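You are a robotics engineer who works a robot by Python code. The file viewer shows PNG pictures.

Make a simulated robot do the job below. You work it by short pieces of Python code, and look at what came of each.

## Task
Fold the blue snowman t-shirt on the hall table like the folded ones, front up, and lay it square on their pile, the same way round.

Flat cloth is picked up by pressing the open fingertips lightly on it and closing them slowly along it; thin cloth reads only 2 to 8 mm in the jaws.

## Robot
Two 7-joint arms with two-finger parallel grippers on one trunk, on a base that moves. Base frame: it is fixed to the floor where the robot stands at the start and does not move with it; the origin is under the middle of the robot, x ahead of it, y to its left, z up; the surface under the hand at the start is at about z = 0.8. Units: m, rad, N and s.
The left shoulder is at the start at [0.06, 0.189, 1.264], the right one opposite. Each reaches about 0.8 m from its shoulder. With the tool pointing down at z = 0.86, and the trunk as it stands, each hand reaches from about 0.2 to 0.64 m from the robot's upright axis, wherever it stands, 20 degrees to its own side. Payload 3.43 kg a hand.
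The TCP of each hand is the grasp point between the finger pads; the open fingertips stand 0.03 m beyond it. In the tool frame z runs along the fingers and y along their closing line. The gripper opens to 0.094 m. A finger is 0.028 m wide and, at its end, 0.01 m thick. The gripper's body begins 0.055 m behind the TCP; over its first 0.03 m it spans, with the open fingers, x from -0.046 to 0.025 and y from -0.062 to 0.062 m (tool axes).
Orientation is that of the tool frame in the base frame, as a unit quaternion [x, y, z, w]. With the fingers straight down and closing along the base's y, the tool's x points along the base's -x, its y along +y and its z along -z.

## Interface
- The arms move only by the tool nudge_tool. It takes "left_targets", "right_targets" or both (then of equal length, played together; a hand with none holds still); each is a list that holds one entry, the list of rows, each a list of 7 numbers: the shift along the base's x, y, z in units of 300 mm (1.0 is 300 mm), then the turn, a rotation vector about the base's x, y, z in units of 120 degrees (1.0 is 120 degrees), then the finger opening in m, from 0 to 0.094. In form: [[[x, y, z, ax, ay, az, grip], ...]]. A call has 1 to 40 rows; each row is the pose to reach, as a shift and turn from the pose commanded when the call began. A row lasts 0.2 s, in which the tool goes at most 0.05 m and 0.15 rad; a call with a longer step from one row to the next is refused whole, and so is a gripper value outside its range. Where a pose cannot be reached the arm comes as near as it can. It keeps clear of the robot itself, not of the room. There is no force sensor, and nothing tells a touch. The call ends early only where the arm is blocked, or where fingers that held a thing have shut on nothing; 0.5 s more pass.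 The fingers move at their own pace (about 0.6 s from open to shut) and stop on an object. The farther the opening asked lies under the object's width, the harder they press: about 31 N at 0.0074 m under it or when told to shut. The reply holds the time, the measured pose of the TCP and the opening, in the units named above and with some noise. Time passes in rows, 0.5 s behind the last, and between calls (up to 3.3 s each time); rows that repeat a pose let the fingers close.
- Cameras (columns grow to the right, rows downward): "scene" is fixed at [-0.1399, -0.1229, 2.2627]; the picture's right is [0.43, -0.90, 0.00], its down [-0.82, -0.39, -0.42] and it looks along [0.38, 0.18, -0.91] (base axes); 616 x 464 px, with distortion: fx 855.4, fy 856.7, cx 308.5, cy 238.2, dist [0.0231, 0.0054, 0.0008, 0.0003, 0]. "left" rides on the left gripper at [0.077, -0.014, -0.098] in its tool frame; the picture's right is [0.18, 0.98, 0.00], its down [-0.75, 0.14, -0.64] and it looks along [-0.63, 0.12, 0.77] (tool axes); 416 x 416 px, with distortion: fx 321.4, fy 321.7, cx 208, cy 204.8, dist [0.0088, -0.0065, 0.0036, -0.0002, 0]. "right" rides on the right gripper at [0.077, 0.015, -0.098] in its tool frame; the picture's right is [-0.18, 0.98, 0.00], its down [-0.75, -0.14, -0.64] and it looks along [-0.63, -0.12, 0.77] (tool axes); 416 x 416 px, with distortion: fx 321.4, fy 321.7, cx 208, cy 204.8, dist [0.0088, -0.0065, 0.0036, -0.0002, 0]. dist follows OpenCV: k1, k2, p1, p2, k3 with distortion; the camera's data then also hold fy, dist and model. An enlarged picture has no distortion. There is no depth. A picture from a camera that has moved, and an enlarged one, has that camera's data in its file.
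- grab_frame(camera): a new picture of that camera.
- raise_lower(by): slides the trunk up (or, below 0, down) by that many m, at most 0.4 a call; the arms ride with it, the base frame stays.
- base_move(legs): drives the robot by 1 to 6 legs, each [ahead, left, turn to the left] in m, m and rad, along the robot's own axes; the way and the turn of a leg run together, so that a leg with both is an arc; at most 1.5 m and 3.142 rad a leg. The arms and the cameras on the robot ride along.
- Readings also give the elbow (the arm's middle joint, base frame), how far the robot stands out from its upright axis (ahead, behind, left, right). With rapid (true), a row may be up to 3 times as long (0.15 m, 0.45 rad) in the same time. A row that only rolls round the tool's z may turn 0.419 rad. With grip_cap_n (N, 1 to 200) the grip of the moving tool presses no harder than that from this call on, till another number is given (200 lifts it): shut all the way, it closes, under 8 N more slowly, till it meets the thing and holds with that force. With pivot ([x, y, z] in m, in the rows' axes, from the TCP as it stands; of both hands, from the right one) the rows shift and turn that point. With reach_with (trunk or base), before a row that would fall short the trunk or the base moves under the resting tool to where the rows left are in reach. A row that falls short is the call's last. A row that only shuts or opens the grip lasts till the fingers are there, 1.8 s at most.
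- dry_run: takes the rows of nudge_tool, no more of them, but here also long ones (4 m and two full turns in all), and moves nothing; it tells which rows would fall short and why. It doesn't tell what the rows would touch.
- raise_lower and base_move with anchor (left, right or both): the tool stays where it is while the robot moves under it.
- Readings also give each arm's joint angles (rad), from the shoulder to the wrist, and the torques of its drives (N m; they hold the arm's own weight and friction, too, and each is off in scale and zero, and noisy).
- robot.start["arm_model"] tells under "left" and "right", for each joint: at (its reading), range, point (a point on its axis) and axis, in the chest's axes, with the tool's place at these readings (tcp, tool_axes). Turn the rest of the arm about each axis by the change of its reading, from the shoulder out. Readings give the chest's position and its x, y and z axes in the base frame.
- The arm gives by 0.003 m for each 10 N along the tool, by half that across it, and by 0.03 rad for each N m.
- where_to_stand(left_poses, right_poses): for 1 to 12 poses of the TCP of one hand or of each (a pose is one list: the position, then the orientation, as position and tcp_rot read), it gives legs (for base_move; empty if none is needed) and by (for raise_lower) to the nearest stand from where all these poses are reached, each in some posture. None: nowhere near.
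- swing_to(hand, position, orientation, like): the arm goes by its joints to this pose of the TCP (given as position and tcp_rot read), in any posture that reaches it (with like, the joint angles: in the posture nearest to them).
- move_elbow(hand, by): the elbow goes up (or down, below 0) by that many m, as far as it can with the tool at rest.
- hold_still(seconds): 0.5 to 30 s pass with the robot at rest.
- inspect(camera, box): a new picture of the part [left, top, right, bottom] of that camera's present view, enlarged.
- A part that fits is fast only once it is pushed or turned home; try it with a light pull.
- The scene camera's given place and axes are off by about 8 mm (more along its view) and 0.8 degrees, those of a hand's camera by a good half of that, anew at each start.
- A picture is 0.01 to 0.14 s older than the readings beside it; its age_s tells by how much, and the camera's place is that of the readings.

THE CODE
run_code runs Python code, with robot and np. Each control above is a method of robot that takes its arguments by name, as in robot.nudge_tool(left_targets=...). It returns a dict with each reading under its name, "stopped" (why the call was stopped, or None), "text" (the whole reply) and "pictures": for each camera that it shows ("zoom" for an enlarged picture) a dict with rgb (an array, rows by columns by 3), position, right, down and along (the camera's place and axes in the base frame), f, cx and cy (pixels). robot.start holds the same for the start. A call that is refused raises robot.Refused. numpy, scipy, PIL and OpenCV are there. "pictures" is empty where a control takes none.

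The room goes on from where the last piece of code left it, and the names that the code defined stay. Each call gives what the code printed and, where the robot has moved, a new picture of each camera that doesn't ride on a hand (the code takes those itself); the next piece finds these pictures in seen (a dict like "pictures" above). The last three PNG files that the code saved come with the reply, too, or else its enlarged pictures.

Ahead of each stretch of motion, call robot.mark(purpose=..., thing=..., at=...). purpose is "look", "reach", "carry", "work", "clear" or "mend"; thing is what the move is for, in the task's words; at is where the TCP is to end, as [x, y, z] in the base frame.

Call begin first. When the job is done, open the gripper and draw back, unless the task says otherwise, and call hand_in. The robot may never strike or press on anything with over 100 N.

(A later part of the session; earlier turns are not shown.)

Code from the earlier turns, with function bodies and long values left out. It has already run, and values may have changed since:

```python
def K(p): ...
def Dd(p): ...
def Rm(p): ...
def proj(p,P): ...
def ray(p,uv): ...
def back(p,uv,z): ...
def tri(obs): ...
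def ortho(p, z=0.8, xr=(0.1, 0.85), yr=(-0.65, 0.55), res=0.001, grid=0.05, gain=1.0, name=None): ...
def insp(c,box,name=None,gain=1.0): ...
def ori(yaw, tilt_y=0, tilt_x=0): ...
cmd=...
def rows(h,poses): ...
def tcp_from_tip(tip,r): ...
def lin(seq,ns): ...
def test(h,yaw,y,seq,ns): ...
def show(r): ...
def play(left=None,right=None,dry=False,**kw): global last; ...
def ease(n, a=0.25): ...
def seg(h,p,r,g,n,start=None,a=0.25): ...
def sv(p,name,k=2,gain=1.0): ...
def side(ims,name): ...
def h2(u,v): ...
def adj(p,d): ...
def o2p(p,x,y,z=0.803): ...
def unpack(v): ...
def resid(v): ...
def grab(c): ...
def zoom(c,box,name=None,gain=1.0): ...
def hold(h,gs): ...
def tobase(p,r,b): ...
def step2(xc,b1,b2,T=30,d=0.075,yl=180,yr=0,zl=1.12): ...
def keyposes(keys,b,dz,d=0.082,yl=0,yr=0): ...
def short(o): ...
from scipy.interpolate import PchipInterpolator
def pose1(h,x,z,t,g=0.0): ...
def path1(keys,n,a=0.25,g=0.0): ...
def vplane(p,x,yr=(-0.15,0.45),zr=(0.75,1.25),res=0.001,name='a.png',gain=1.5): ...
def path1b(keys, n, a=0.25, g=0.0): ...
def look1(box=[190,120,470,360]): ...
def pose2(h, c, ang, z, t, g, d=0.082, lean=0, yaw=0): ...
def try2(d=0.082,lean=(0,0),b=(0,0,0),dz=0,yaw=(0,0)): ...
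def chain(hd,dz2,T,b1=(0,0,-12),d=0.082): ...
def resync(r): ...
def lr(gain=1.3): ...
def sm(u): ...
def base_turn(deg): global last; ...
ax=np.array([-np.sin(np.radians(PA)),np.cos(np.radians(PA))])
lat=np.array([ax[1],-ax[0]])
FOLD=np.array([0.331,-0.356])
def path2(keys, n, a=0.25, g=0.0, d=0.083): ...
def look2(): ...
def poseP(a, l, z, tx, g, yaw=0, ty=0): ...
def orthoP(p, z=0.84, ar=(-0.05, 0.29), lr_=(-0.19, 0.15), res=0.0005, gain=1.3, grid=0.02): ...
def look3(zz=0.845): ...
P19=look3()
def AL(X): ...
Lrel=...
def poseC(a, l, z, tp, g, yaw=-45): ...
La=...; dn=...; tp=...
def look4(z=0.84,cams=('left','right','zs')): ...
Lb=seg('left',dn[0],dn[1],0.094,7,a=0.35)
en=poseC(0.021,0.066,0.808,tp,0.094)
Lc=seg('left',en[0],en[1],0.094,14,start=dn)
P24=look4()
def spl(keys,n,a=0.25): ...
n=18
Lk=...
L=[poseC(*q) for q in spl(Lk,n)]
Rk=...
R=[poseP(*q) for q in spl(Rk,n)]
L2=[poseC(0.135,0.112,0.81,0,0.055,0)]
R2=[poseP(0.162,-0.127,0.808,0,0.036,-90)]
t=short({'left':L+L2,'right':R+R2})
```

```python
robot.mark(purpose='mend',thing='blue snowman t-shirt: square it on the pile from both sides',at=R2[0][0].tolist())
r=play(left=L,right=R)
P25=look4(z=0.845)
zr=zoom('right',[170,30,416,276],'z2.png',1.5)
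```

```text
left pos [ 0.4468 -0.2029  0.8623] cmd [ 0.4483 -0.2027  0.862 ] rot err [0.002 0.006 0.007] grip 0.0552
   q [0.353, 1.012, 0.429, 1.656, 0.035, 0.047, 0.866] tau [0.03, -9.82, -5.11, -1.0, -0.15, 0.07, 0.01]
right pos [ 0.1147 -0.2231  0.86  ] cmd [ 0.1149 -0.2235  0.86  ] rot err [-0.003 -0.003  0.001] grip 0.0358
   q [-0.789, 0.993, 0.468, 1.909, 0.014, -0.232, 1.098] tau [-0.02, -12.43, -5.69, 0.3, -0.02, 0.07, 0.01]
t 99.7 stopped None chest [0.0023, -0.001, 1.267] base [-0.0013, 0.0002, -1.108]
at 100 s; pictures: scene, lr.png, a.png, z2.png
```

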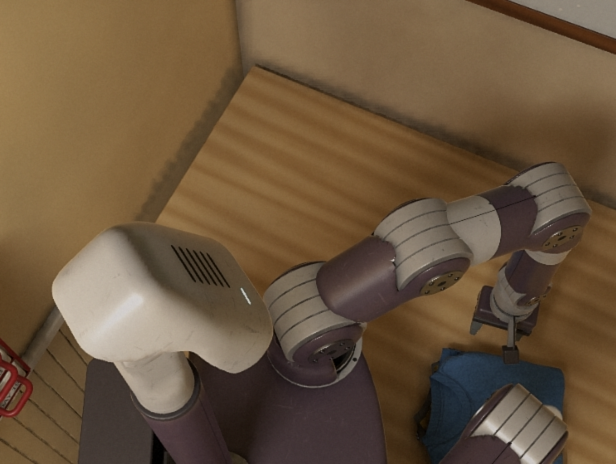

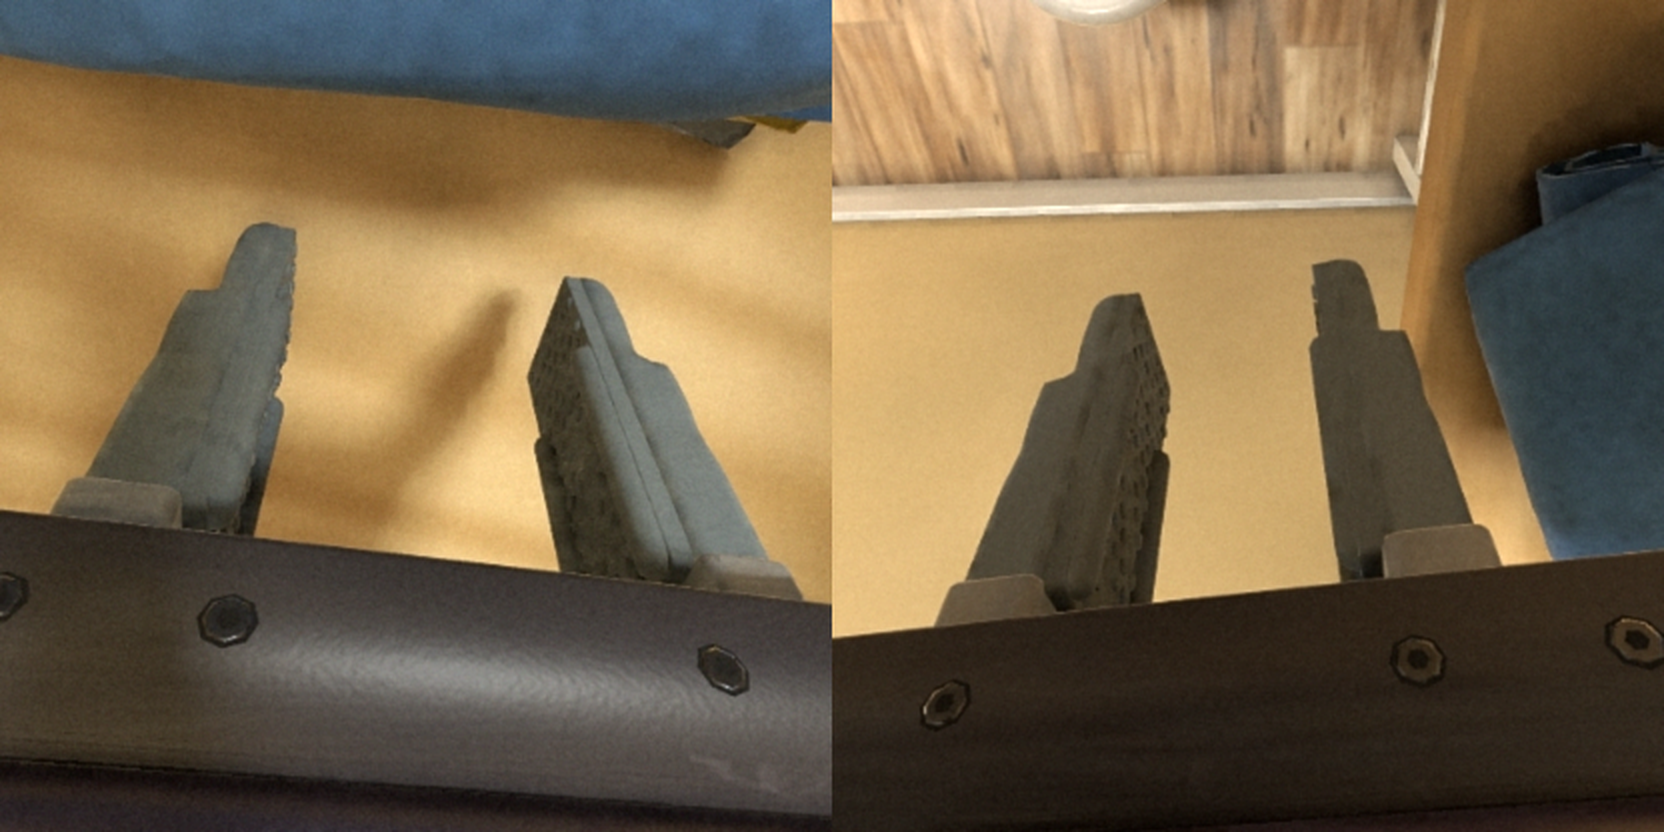

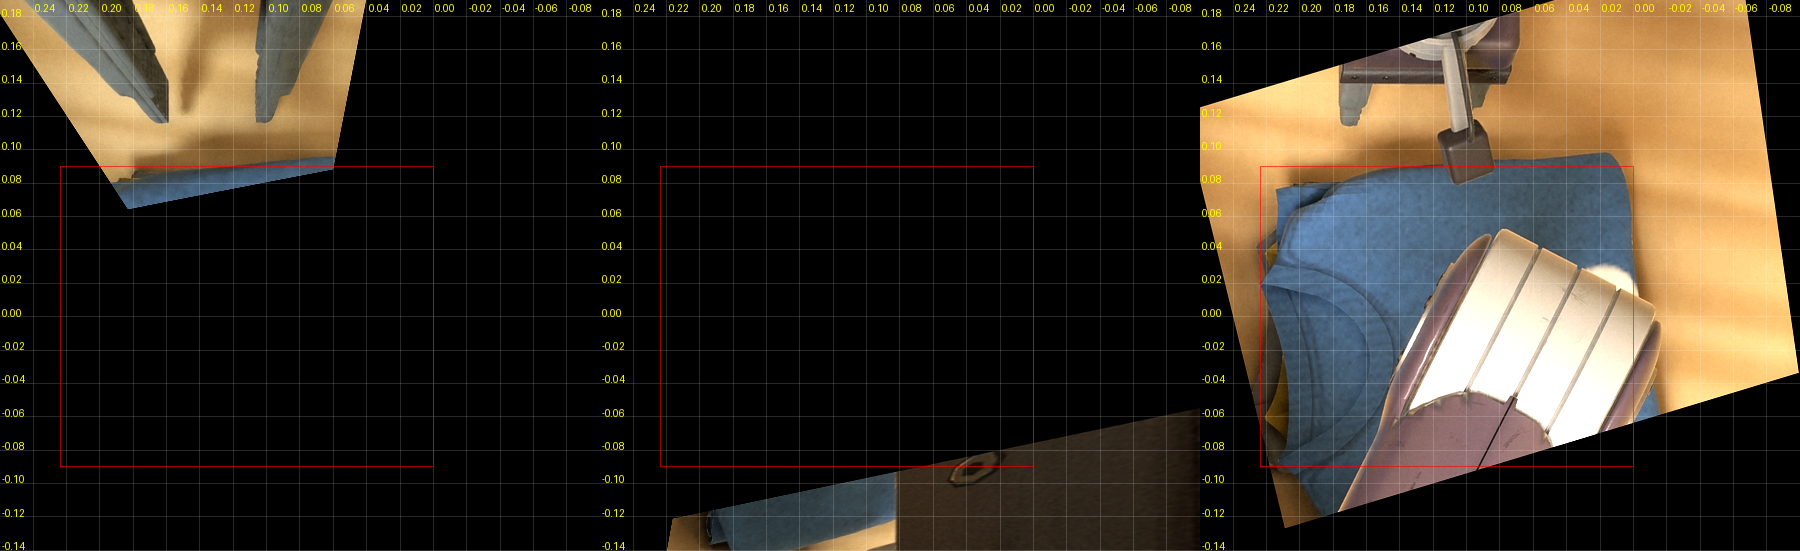

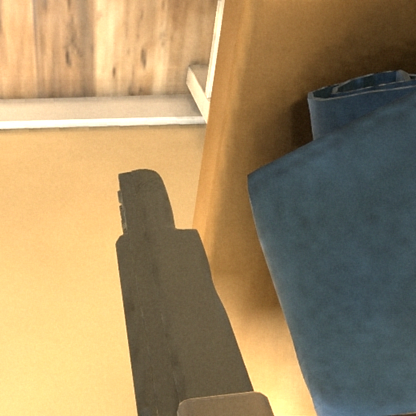

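```python
for nm,ob in {'bight':[(P24['right'],h2(1093-832,303)),(P25['right'],h2(1467-832,270))],
              'hem':[(P24['right'],h2(1124-832,250)),(P25['right'],h2(1537-832,172))]}.items():
    X,e=tri(ob);print(nm,AL(X),np.round(e,4))
for z in [0.81,0.82,0.83,0.84]:
    print(z,AL(back(P25['right'],[h2(1467-832,270)],z)[0]),AL(back(P25['right'],[h2(1537-832,172)],z)[0]),AL(back(P25['right'],[h2(1500-832,410)],z)[0]))
print('table edge',AL(back(P25['right'],[h2(1440-832,200)],0.801)[0]),AL(back(P25['right'],[h2(1418-832,200)],0.801)[0]))
```

```text
bight [ 0.1621 -0.1396  0.8158] [0.0016 0.0016]
hem [ 0.1789 -0.1228  0.8083] [0.0007 0.0007]
0.81 [ 0.1569 -0.138   0.81  ] [ 0.1789 -0.1234  0.81  ] [ 0.1088 -0.127   0.81  ]
0.82 [ 0.1628 -0.1407  0.82  ] [ 0.1833 -0.1271  0.82  ] [ 0.118  -0.1305  0.82  ]
0.83 [ 0.1686 -0.1434  0.83  ] [ 0.1876 -0.1308  0.83  ] [ 0.1272 -0.134   0.83  ]
0.84 [ 0.1745 -0.1461  0.84  ] [ 0.1919 -0.1345  0.84  ] [ 0.1364 -0.1374  0.84  ]
table edge [ 0.1722 -0.1426  0.801 ] [ 0.1732 -0.1479  0.801 ]
at 100 s; pictures: none, as the robot has not moved
```

```python
n=15
Rk=[(0.162,-0.195,0.83,0,0.036,-90),(0.164,-0.19,0.87,0,0.038,-90),(0.175,-0.14,0.895,0,0.041,-90),(0.19,-0.06,0.89,0,0.045,-90),(0.193,-0.028,0.868,0,0.045,-90)]
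R=[poseP(*q) for q in spl(Rk,n)]
pk=poseC(0.11,0.235,0.93,0,0.055,0)
L=seg('left',pk[0],pk[1],0.055,n)
fut=[poseP(a,l,z,0,0,-90) for a,l,z in [(0.193,-0.028,0.84),(0.17,-0.02,0.92),(0.12,-0.01,0.99),(0.06,0,1.04),(0.02,0,1.06),(0.1,0,0.99),(0.2,0,0.86)]]
t=short({'left':L+[L[-1]]*len(fut),'right':R+fut});print(t)
if 'every row' in t:
    robot.mark(purpose='mend',thing='blue snowman t-shirt: reach its collar to lift and square it',at=fut[0][0].tolist())
    r=play(left=L,right=R)
    P26=look4(z=0.848,cams=('right','zs'))
    sv(P26['right'],'r.png',gain=1.4)
```

```text
every row is in reach
left pos [ 0.5469 -0.2141  0.96  ] cmd [ 0.5479 -0.2136  0.96  ] rot err [0.001 0.008 0.005] grip 0.0552
   q [0.492, 0.932, 0.187, 1.604, 0.005, 0.422, 0.756] tau [0.41, -10.53, -5.93, -2.51, -0.13, 0.06, -0.02]
right pos [ 0.2759 -0.1684  0.8977] cmd [ 0.2758 -0.169   0.898 ] rot err [0.003 0.003 0.003] grip 0.0448
   q [-1.031, 1.056, 0.265, 1.508, 0.005, 0.312, 1.349] tau [-0.25, -15.48, -8.19, -2.45, 0.04, -0.04, 0.0]
t 103.0 stopped None chest [0.0031, -0.0004, 1.2666] base [-0.0013, 0.0002, -1.108]
at 103 s; pictures: scene, z2.png, a.png, r.png
```

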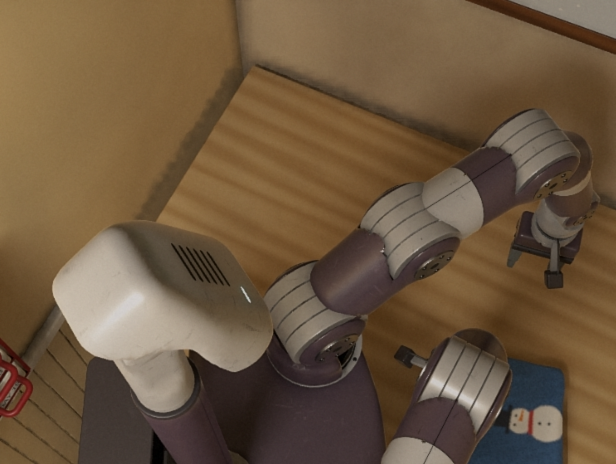

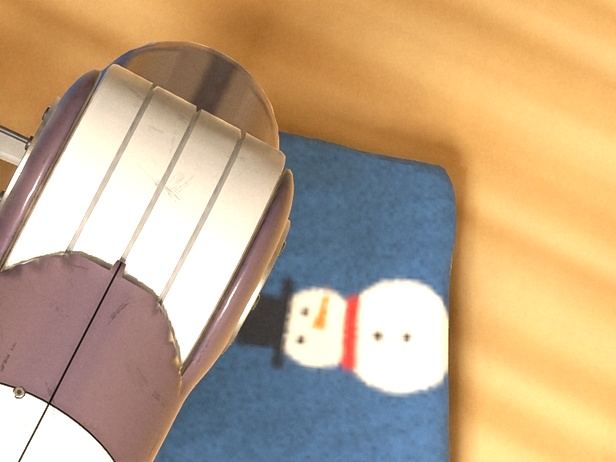

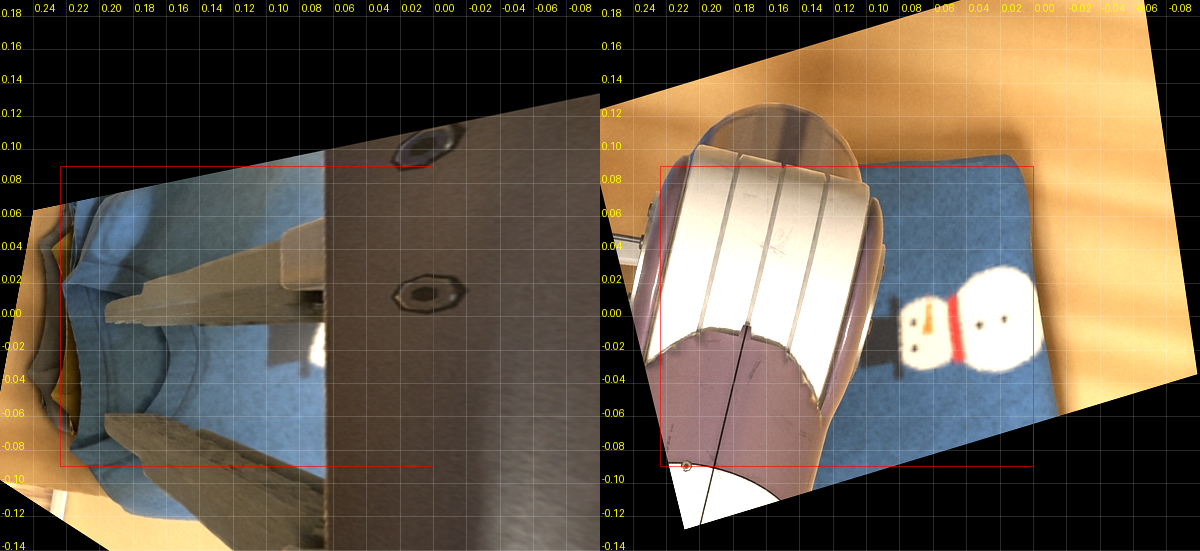

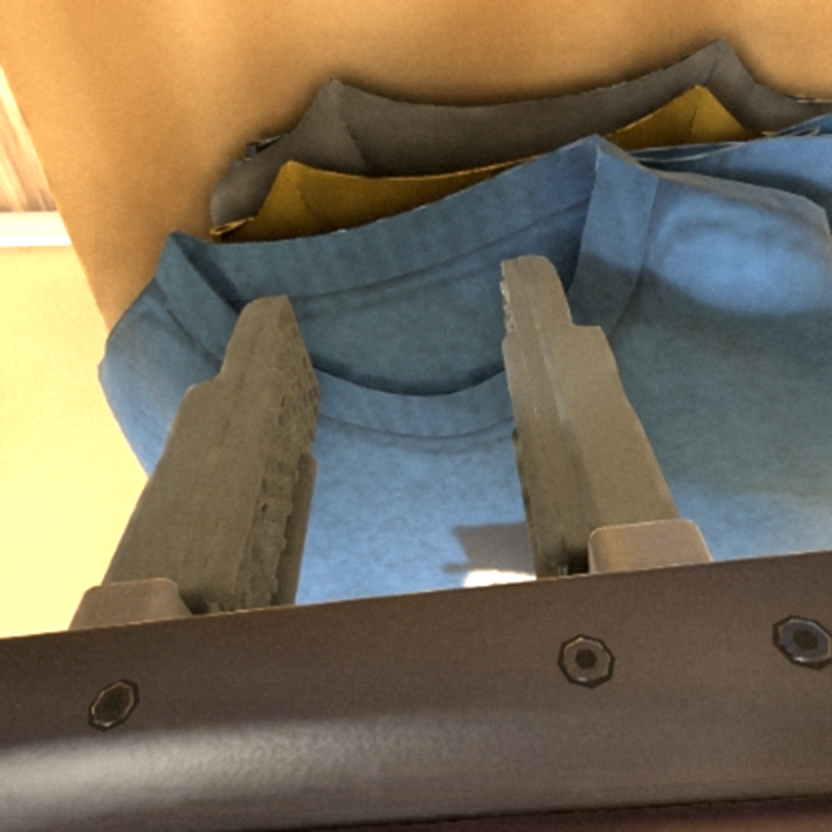

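```python
z=0.846
p=poseP(0.195,-0.028,z,0,0.045,-90)
import io,contextlib
def quiet(**k):
    with contextlib.redirect_stdout(io.StringIO()): return play(**k)
r=quiet(right=seg('right',p[0],p[1],p[2],4,a=0.4))
def stat(r): 
    lag=r['right_position'][2]-cmd['right'][0][2]; print(round(z,4),'lag',round(lag,4),r['right_position'],r['right_joint torques'],r['stopped']); return lag
lag=stat(r)
while lag<0.0008 and z>0.8365:
    z-=0.002; r=quiet(right=[poseP(0.195,-0.028,z,0,0.045,-90)]); lag=stat(r)
P27={'right':grab('right')}; sv(P27['right'],'r.png',gain=1.4)
```

```text
0.846 lag 0.0001 [0.2754, -0.1672, 0.8761] [-0.29, -14.88, -8.08, -2.6, 0.01, -0.11, 0.07] None
0.844 lag 0.0006 [0.2755, -0.167, 0.8746] [0.0, -13.96, -7.42, -2.44, 0.03, -0.06, 0.04] None
0.842 lag 0.0021 [0.2753, -0.1669, 0.8741] [0.07, -13.37, -6.9, -2.02, 0.03, -0.05, 0.02] None
at 105 s; pictures: scene, r.png
```

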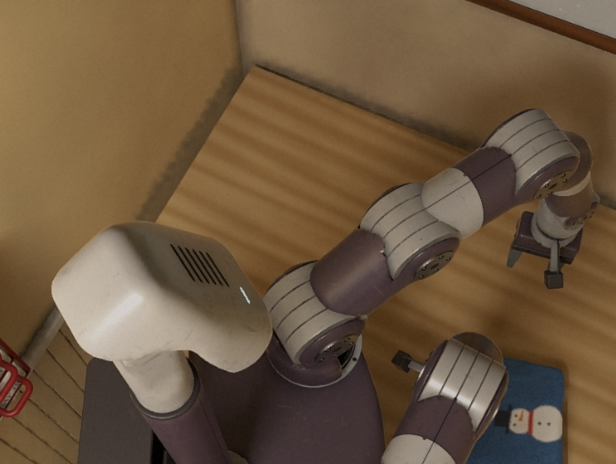

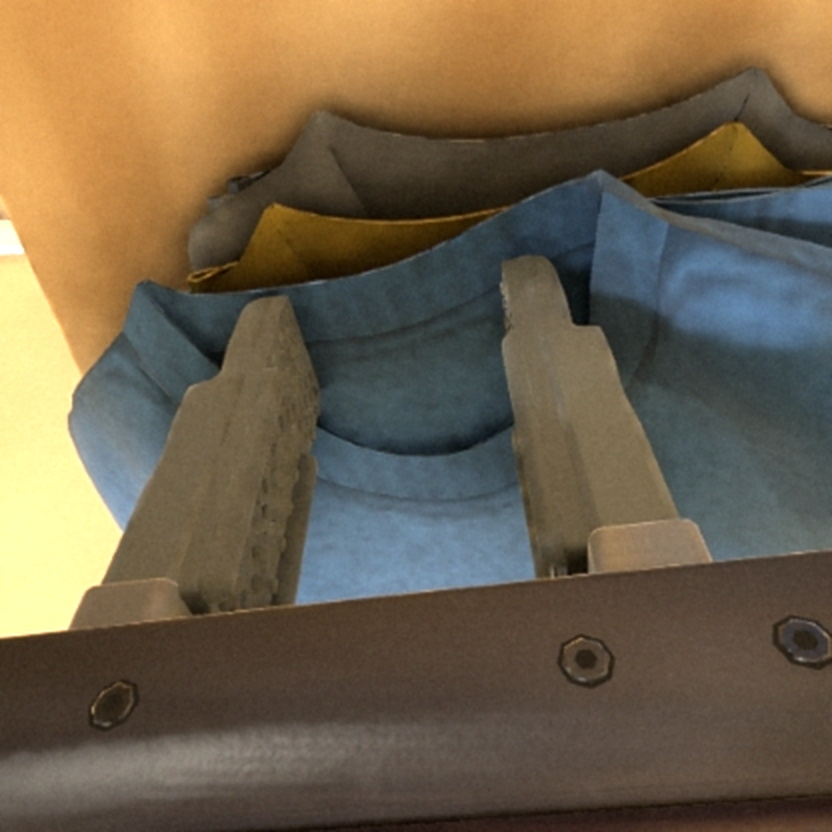

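```python
r=play(right=hold('right',[0.039,0.033,0.027,0.021,0.015,0.009,0.0]))
P28={'right':grab('right')}; sv(P28['right'],'r.png',gain=1.4)
zr=zoom('right',[140,90,260,210],'z1.png',2.0)
```

```text
left pos [ 0.5466 -0.214   0.9601] cmd [ 0.5479 -0.2136  0.96  ] rot err [0.002 0.006 0.005] grip 0.0552
   q [0.492, 0.932, 0.187, 1.604, 0.005, 0.422, 0.756] tau [0.24, -10.19, -6.09, -3.01, -0.1, 0.12, -0.08]
right pos [ 0.2754 -0.1672  0.8741] cmd [ 0.2755 -0.167   0.872 ] rot err [ 0.003 -0.005 -0.   ] grip 0.0038
   q [-1.035, 1.121, 0.274, 1.461, 0.009, 0.281, 1.351] tau [0.24, -12.58, -6.43, -1.81, 0.07, 0.16, -0.03]
t 107.1 stopped None chest [0.0028, -0.0001, 1.2666] base [-0.0013, 0.0002, -1.108]
at 107 s; pictures: scene, r.png, z1.png
```

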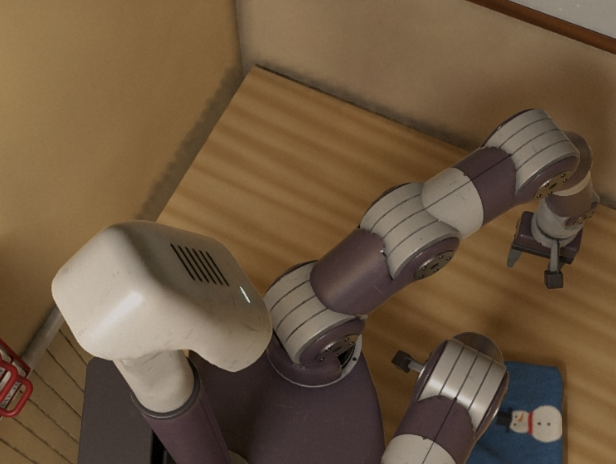

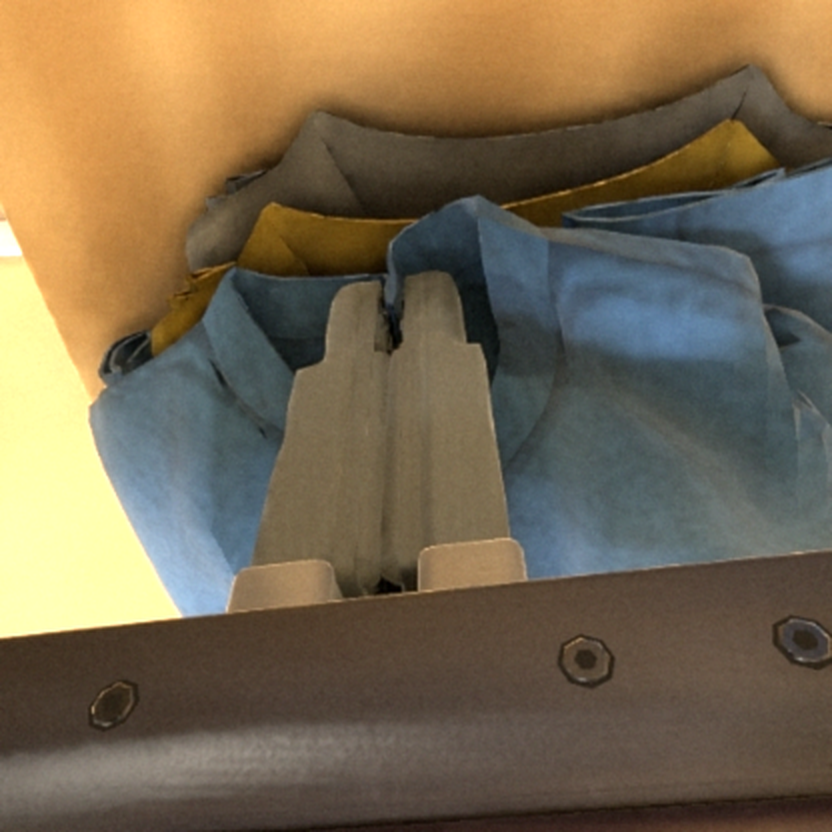

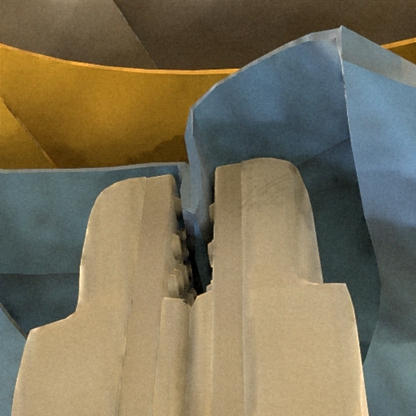

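```python
def arc(th,rad,l,t=0): 
    th=np.radians(th); return (0.009+rad*np.cos(th),l,0.845+rad*np.sin(th),t,0.0,-90)
Rk=[(0.195,-0.028,0.842,0,0,-90),arc(12,0.185,-0.025),arc(25,0.183,-0.018),arc(38,0.182,-0.01)]
R=[poseP(*q) for q in spl(Rk,10,0.3)]
robot.mark(purpose='mend',thing='blue snowman t-shirt: raise the collar end so the sleeves fall back in',at=poseP(*arc(88,0.185,0))[0].tolist())
r=play(right=R)
P29=look4(z=0.848,cams=('right','zs'))
sv(P29['right'],'r.png',gain=1.4)
```

```text
left pos [ 0.5467 -0.2141  0.9601] cmd [ 0.5479 -0.2136  0.96  ] rot err [0.002 0.006 0.005] grip 0.0552
   q [0.494, 0.93, 0.187, 1.606, 0.005, 0.421, 0.754] tau [-0.09, -10.53, -6.31, -2.77, -0.08, 0.05, 0.03]
right pos [ 0.2997 -0.207   0.9869] cmd [ 0.2994 -0.2066  0.9871] rot err [ 0.005 -0.004 -0.   ] grip 0.0037
   q [-0.949, 0.883, 0.201, 1.541, 0.007, 0.511, 1.267] tau [-0.22, -14.83, -9.49, -3.69, -0.06, 0.08, 0.05]
t 109.5 stopped None chest [0.0031, -0.0005, 1.2665] base [-0.0013, 0.0002, -1.108]
at 110 s; pictures: scene, z2.png, a.png, r.png
```

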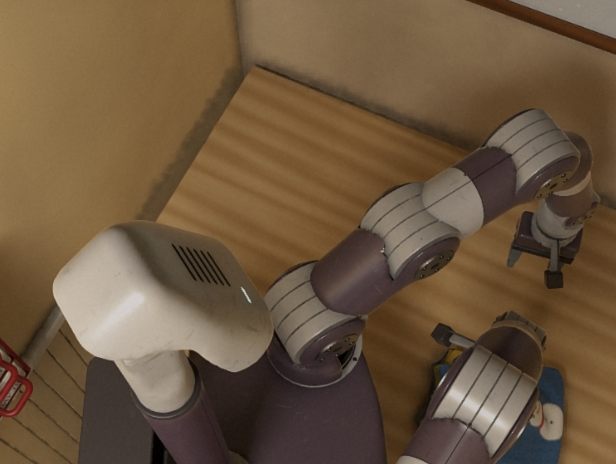

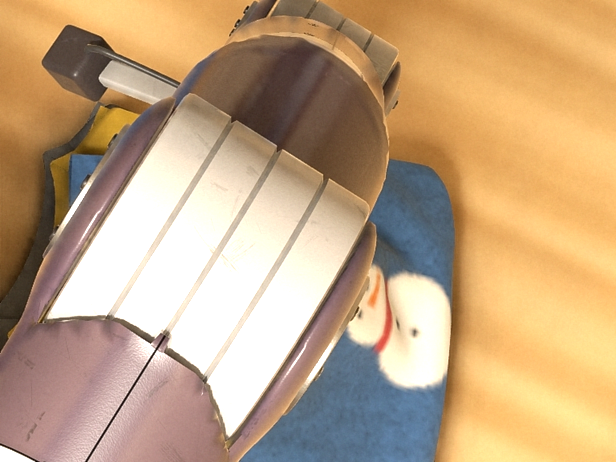

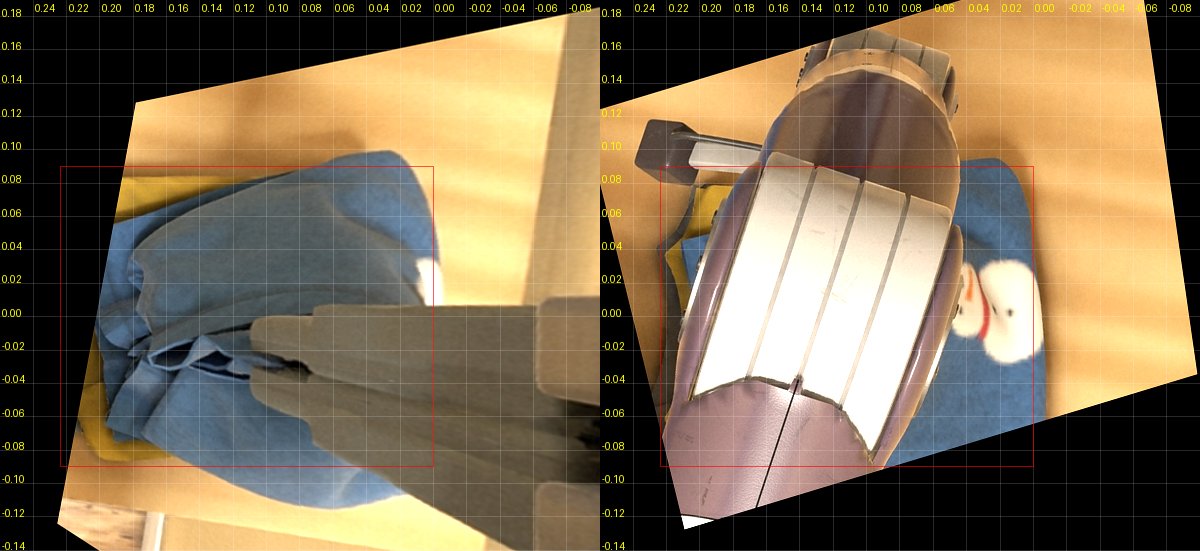

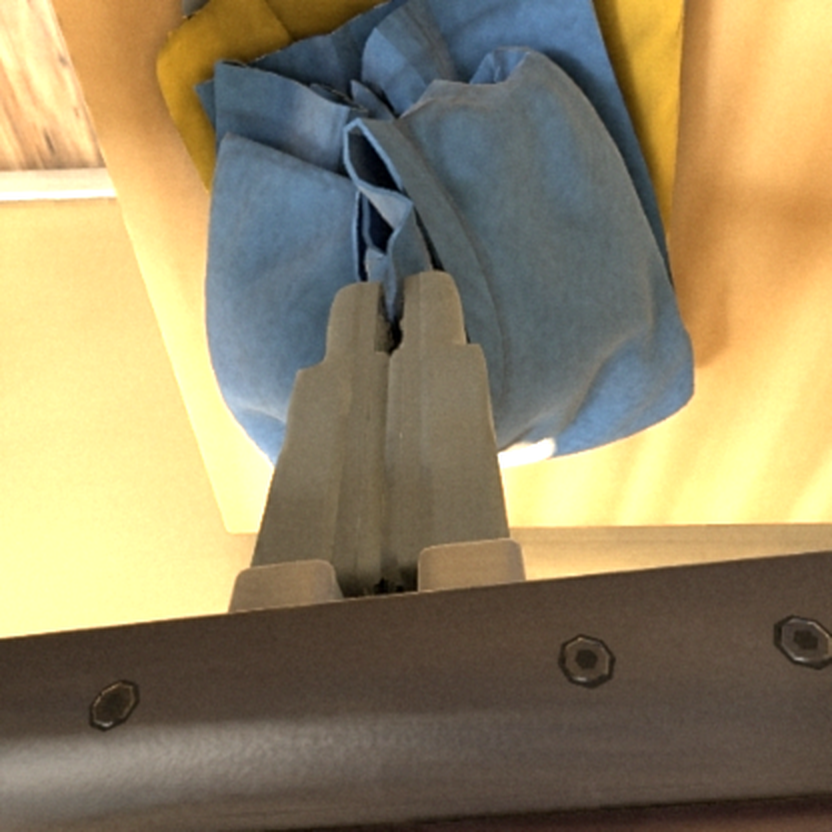

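```python
zr=zoom('right',[75,0,215,140],'z1.png',1.7)
zr2=zoom('right',[165,0,345,180],'z2.png',1.7)
```

```text
at 110 s; pictures: z1.png, z2.png
```

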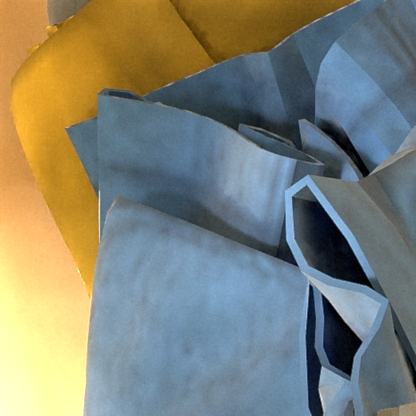

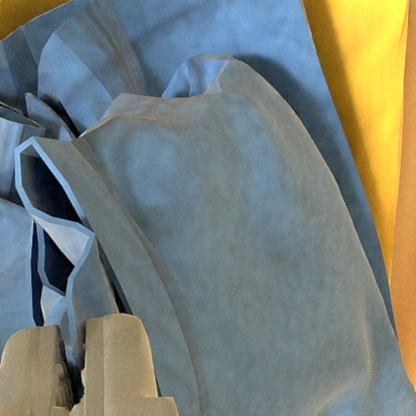

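```python
Rk=[arc(38,0.182,-0.01),arc(27,0.186,-0.004),arc(15,0.189,0.0),(0.198,0.002,0.857,0,0.0,-90)]
R=[poseP(*q) for q in spl(Rk,12,0.3)]
robot.mark(purpose='mend',thing='blue snowman t-shirt: lay the collar end back square on the pile',at=R[-1][0].tolist())
r=play(right=R)
P30=look4(z=0.85,cams=('right','zs'))
sv(P30['right'],'r.png',gain=1.4)
```

```text
left pos [ 0.5467 -0.2141  0.9601] cmd [ 0.5479 -0.2136  0.96  ] rot err [0.002 0.006 0.005] grip 0.0552
   q [0.492, 0.932, 0.187, 1.606, 0.005, 0.421, 0.756] tau [-0.23, -10.21, -6.14, -2.82, -0.09, 0.09, -0.09]
right pos [ 0.3043 -0.1599  0.8869] cmd [ 0.3047 -0.1597  0.887 ] rot err [ 0.002 -0.004 -0.   ] grip 0.0037
   q [-1.056, 1.14, 0.243, 1.363, 0.005, 0.393, 1.375] tau [-0.2, -15.88, -8.9, -3.13, 0.02, -0.1, 0.03]
t 112.5 stopped None chest [0.0031, -0.0004, 1.2665] base [-0.0013, 0.0002, -1.108]
at 113 s; pictures: scene, z2.png, a.png, r.png
```

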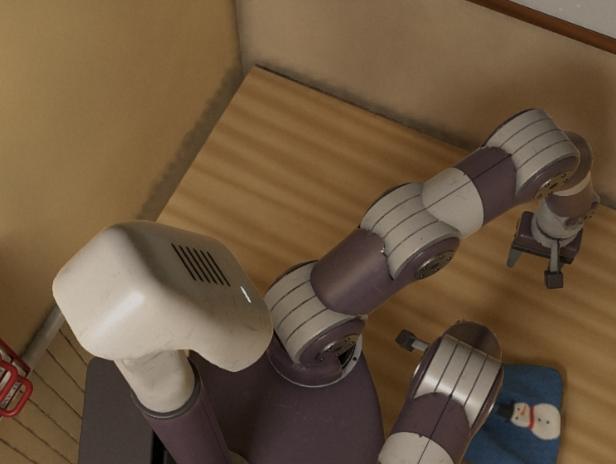

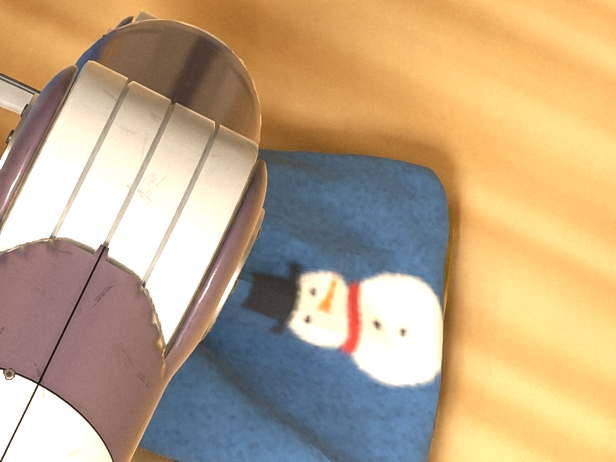

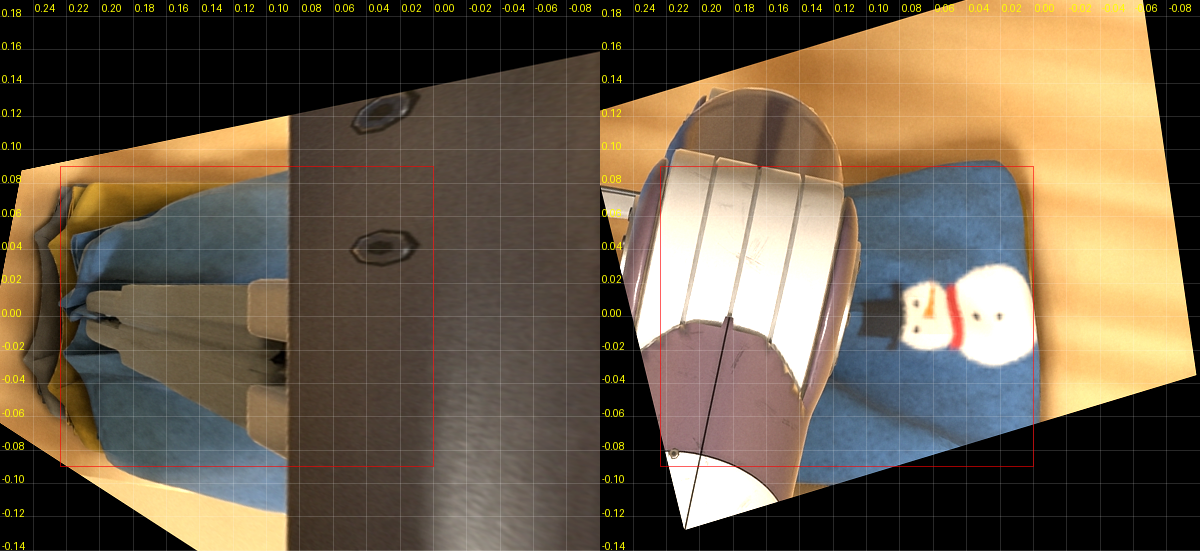

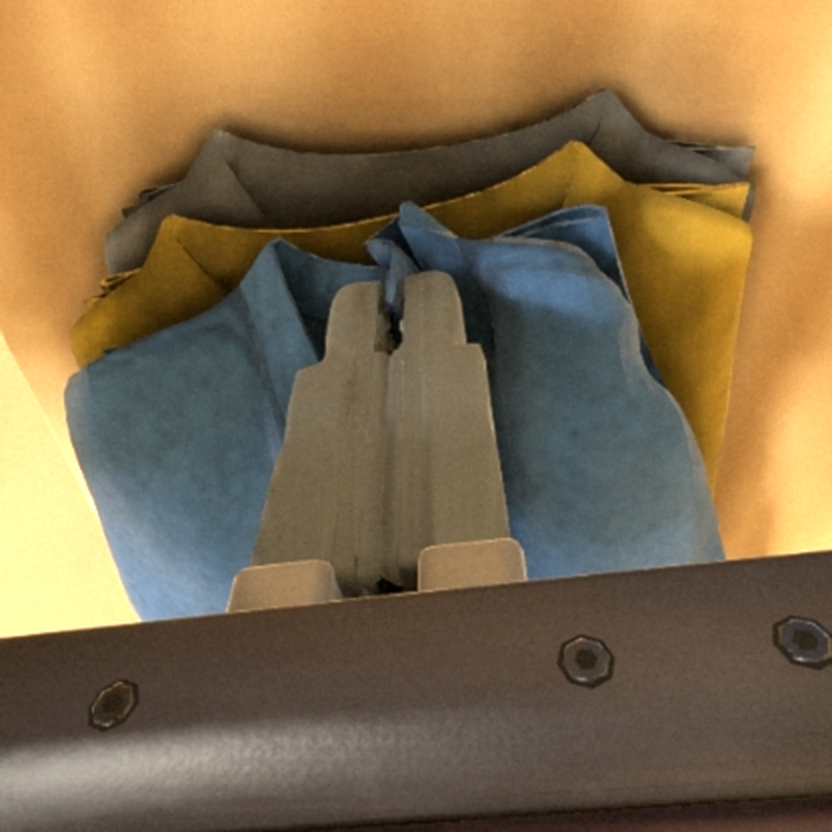

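```python
z=0.849
p=poseP(0.197,0.005,z,0,0.0,-90)
r=quiet(right=seg('right',p[0],p[1],p[2],2,a=0.4)); lag=stat(r)
while lag<0.0008 and z>0.8415:
    z-=0.002; r=quiet(right=[poseP(0.197,0.005,z,0,0.0,-90)]); lag=stat(r)
R=[poseP(0.197,0.005+0.007*k/8,z,0,0.004+0.008*k,-90) for k in range(1,9)]
r=play(right=R)
P31=look4(z=0.85,cams=('right','zs'))
sv(P31['right'],'r.png',gain=1.4)
```

```text
0.849 lag 0.0007 [0.3072, -0.1603, 0.8797] [0.1, -15.4, -8.58, -2.85, 0.02, -0.25, 0.01] None
0.847 lag 0.0008 [0.3079, -0.1606, 0.8778] [0.75, -14.59, -8.25, -3.31, -0.01, -0.38, -0.02] None
left pos [ 0.5466 -0.2141  0.9602] cmd [ 0.5479 -0.2136  0.96  ] rot err [0.002 0.006 0.005] grip 0.0552
   q [0.492, 0.932, 0.187, 1.604, 0.005, 0.422, 0.756] tau [-0.05, -10.31, -6.03, -3.0, -0.04, 0.06, -0.07]
right pos [ 0.314  -0.1595  0.8774] cmd [ 0.3148 -0.1593  0.877 ] rot err [-0.003  0.003 -0.006] grip 0.0674
   q [-1.061, 1.197, 0.22, 1.293, -0.009, 0.433, 1.398] tau [-0.21, -15.63, -8.98, -3.18, -0.07, -0.48, 0.01]
t 116.2 stopped None chest [0.0027, -0.0003, 1.2666] base [-0.0013, 0.0002, -1.108]
at 116 s; pictures: scene, z2.png, a.png, r.png
```

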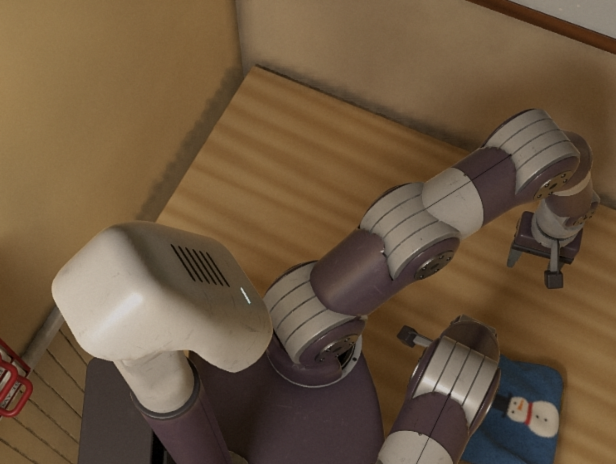

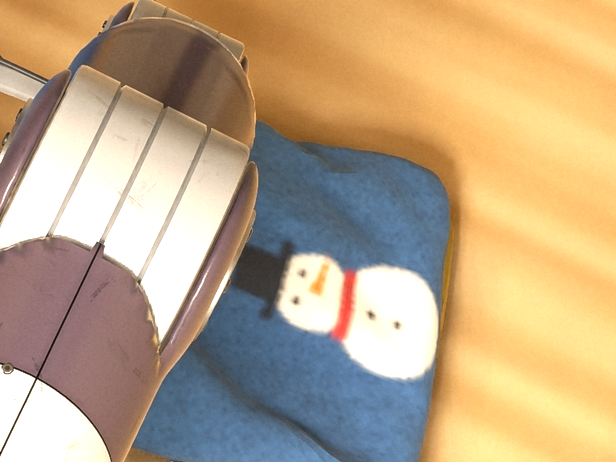

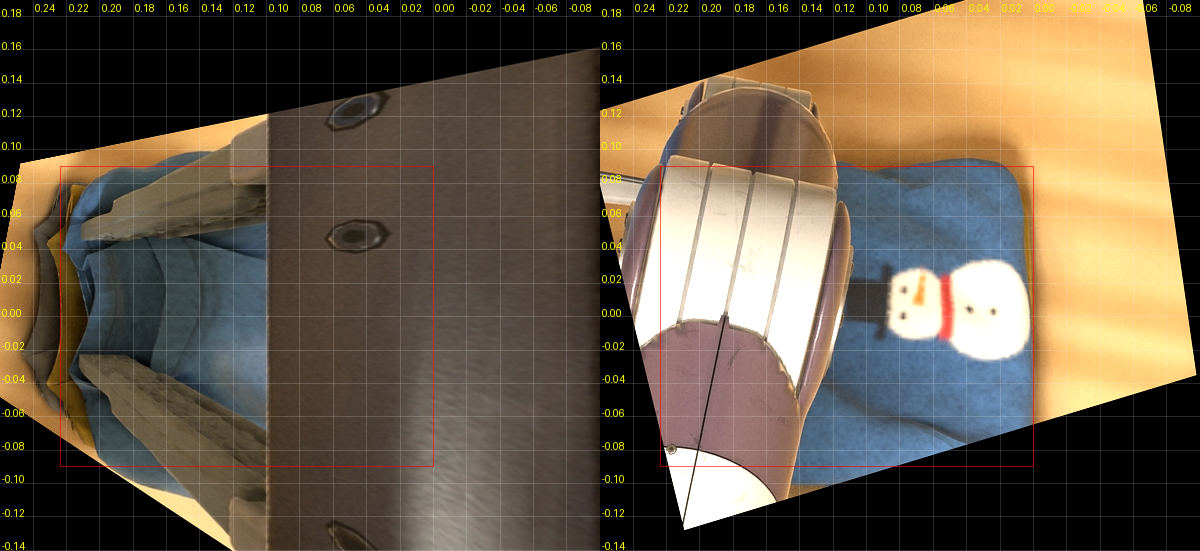

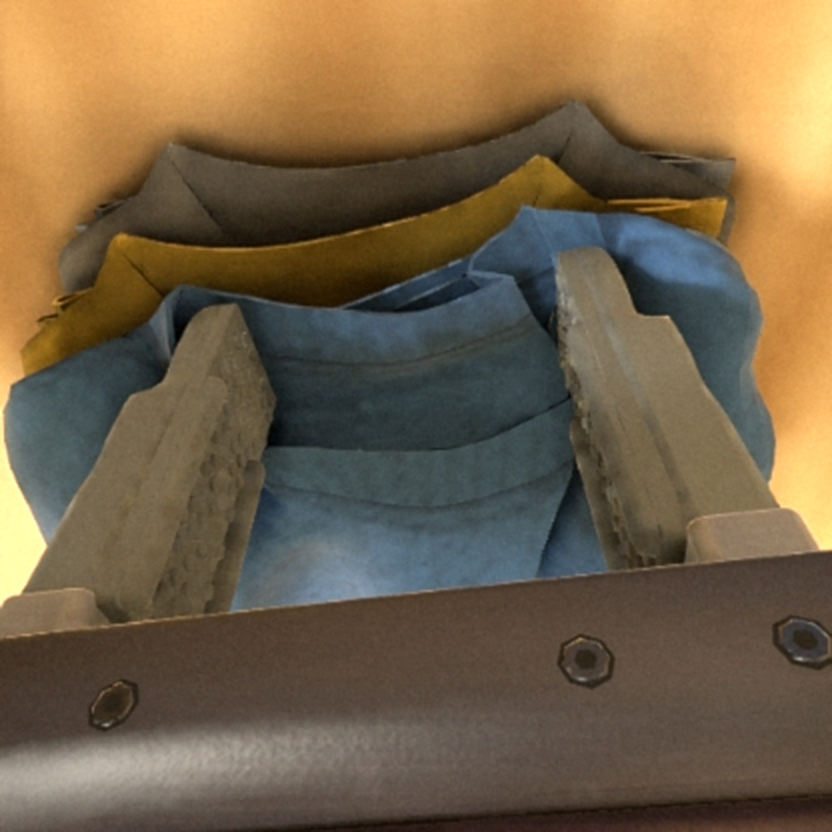

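```python
Rk=[(0.197,0.012,0.847,0,0.068,-90),(0.197,0.012,0.856,0,0.06,-90),(0.198,0.012,0.885,0,0.06,-90),(0.205,0.005,0.93,0,0.08,-90),(0.205,0.0,0.965,0,0.094,-90)]
R=[poseP(*q) for q in spl(Rk,10,0.35)]
t=play(right=R,dry=True)
if 'every row' in t:
    robot.mark(purpose='clear',thing='blue snowman t-shirt: let go of the collar',at=R[-1][0].tolist())
    r=play(right=R)
    P32=look4(z=0.855,cams=('right','zs'))
    zr32=zoom('right',[50,0,350,300],'r.png',1.4)
```

```text
every row is in reach
left pos [ 0.5468 -0.2141  0.9601] cmd [ 0.5479 -0.2136  0.96  ] rot err [0.001 0.008 0.005] grip 0.0552
   q [0.492, 0.932, 0.187, 1.604, 0.005, 0.422, 0.756] tau [-0.17, -10.39, -6.17, -2.64, -0.07, 0.01, -0.07]
right pos [ 0.3015 -0.1532  0.995 ] cmd [ 0.3018 -0.1531  0.995 ] rot err [-0.002 -0.006 -0.   ] grip 0.0932
   q [-1.073, 0.841, 0.229, 1.55, -0.005, 0.515, 1.4] tau [0.11, -14.18, -9.49, -4.08, -0.03, 0.07, 0.01]
t 118.4 stopped None chest [0.003, -0.0003, 1.2665] base [-0.0013, 0.0002, -1.108]
at 118 s; pictures: scene, z2.png, a.png, r.png
```

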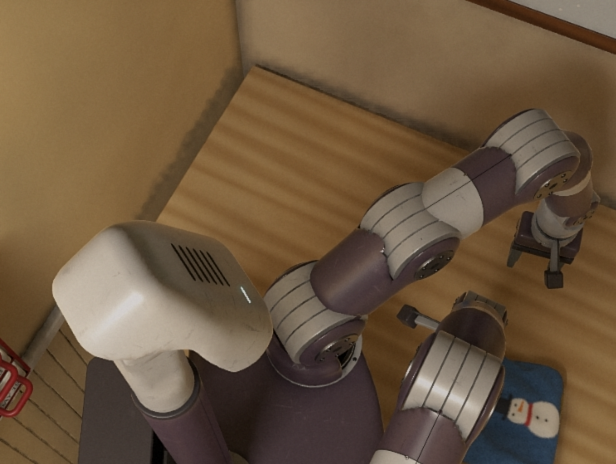

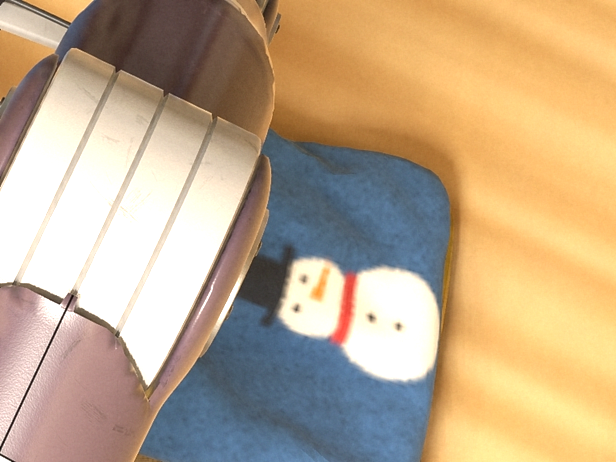

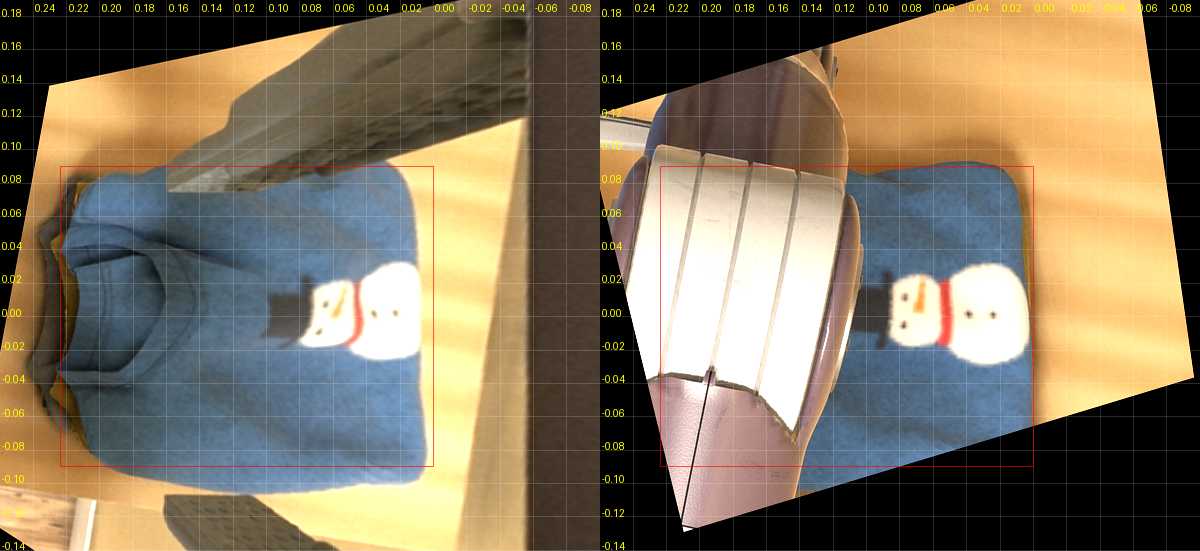

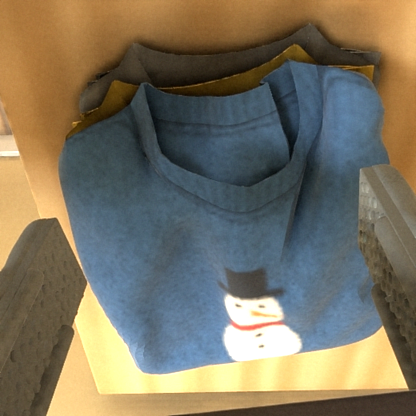

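```python
za=zoom('right',[130,150,310,290],'z1.png',1.5)
zb=zoom('scene',[490,380,590,455],'z2.png',1.8)
zc_=zoom('right',[120,20,330,190],'z3.png',1.7)
```

```text
at 118 s; pictures: z1.png, z2.png, z3.png
```

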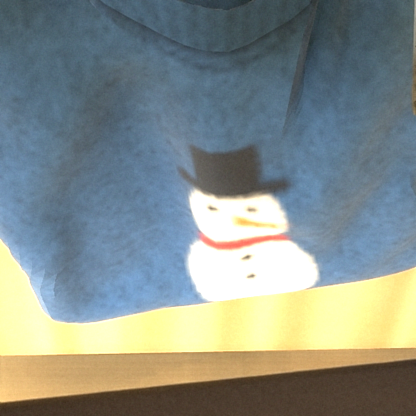

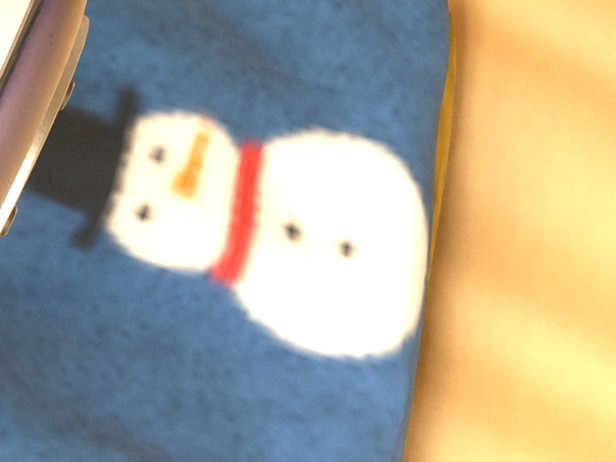

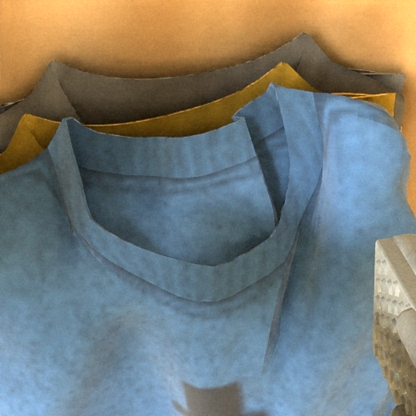

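```python
for nm,(u1,u2) in {'eye near':((212,208),(143,213)),'eye far':((251,210),(158,154)),'button1':((247,258),(292,231)),'button2':((251,276),(346,248)),'brim near':((179,170),(78,245)),'brim far':((291,185),(128,88))}.items():
    X,e=tri([(za,u1),(zb,u2)]);print(nm,AL(X),np.round(e,4))
# the same points while the shirt lay flat on the pile, for comparison
X,e=tri([(P19['right'],proj(P19['right'],[*(FOLD+0.063*ax+0.015*lat),0.845])[0]),(P19['zs'],(359,287))]);print('before eye far',AL(X),np.round(e,4))
```

```text
eye near [ 0.0794 -0.0079  0.8665] [0.0007 0.0007]
eye far [0.0793 0.0077 0.8707] [0.0008 0.0008]
button1 [0.0391 0.0016 0.8584] [0.001 0.001]
button2 [0.0241 0.0019 0.8561] [0.0009 0.0009]
brim near [ 0.0929 -0.0187  0.8561] [0.0003 0.0003]
brim far [0.0901 0.0239 0.8706] [0.0016 0.0016]
before eye far [0.0765 0.009  0.8551] [0.0018 0.0018]
at 118 s; pictures: none, as the robot has not moved
```

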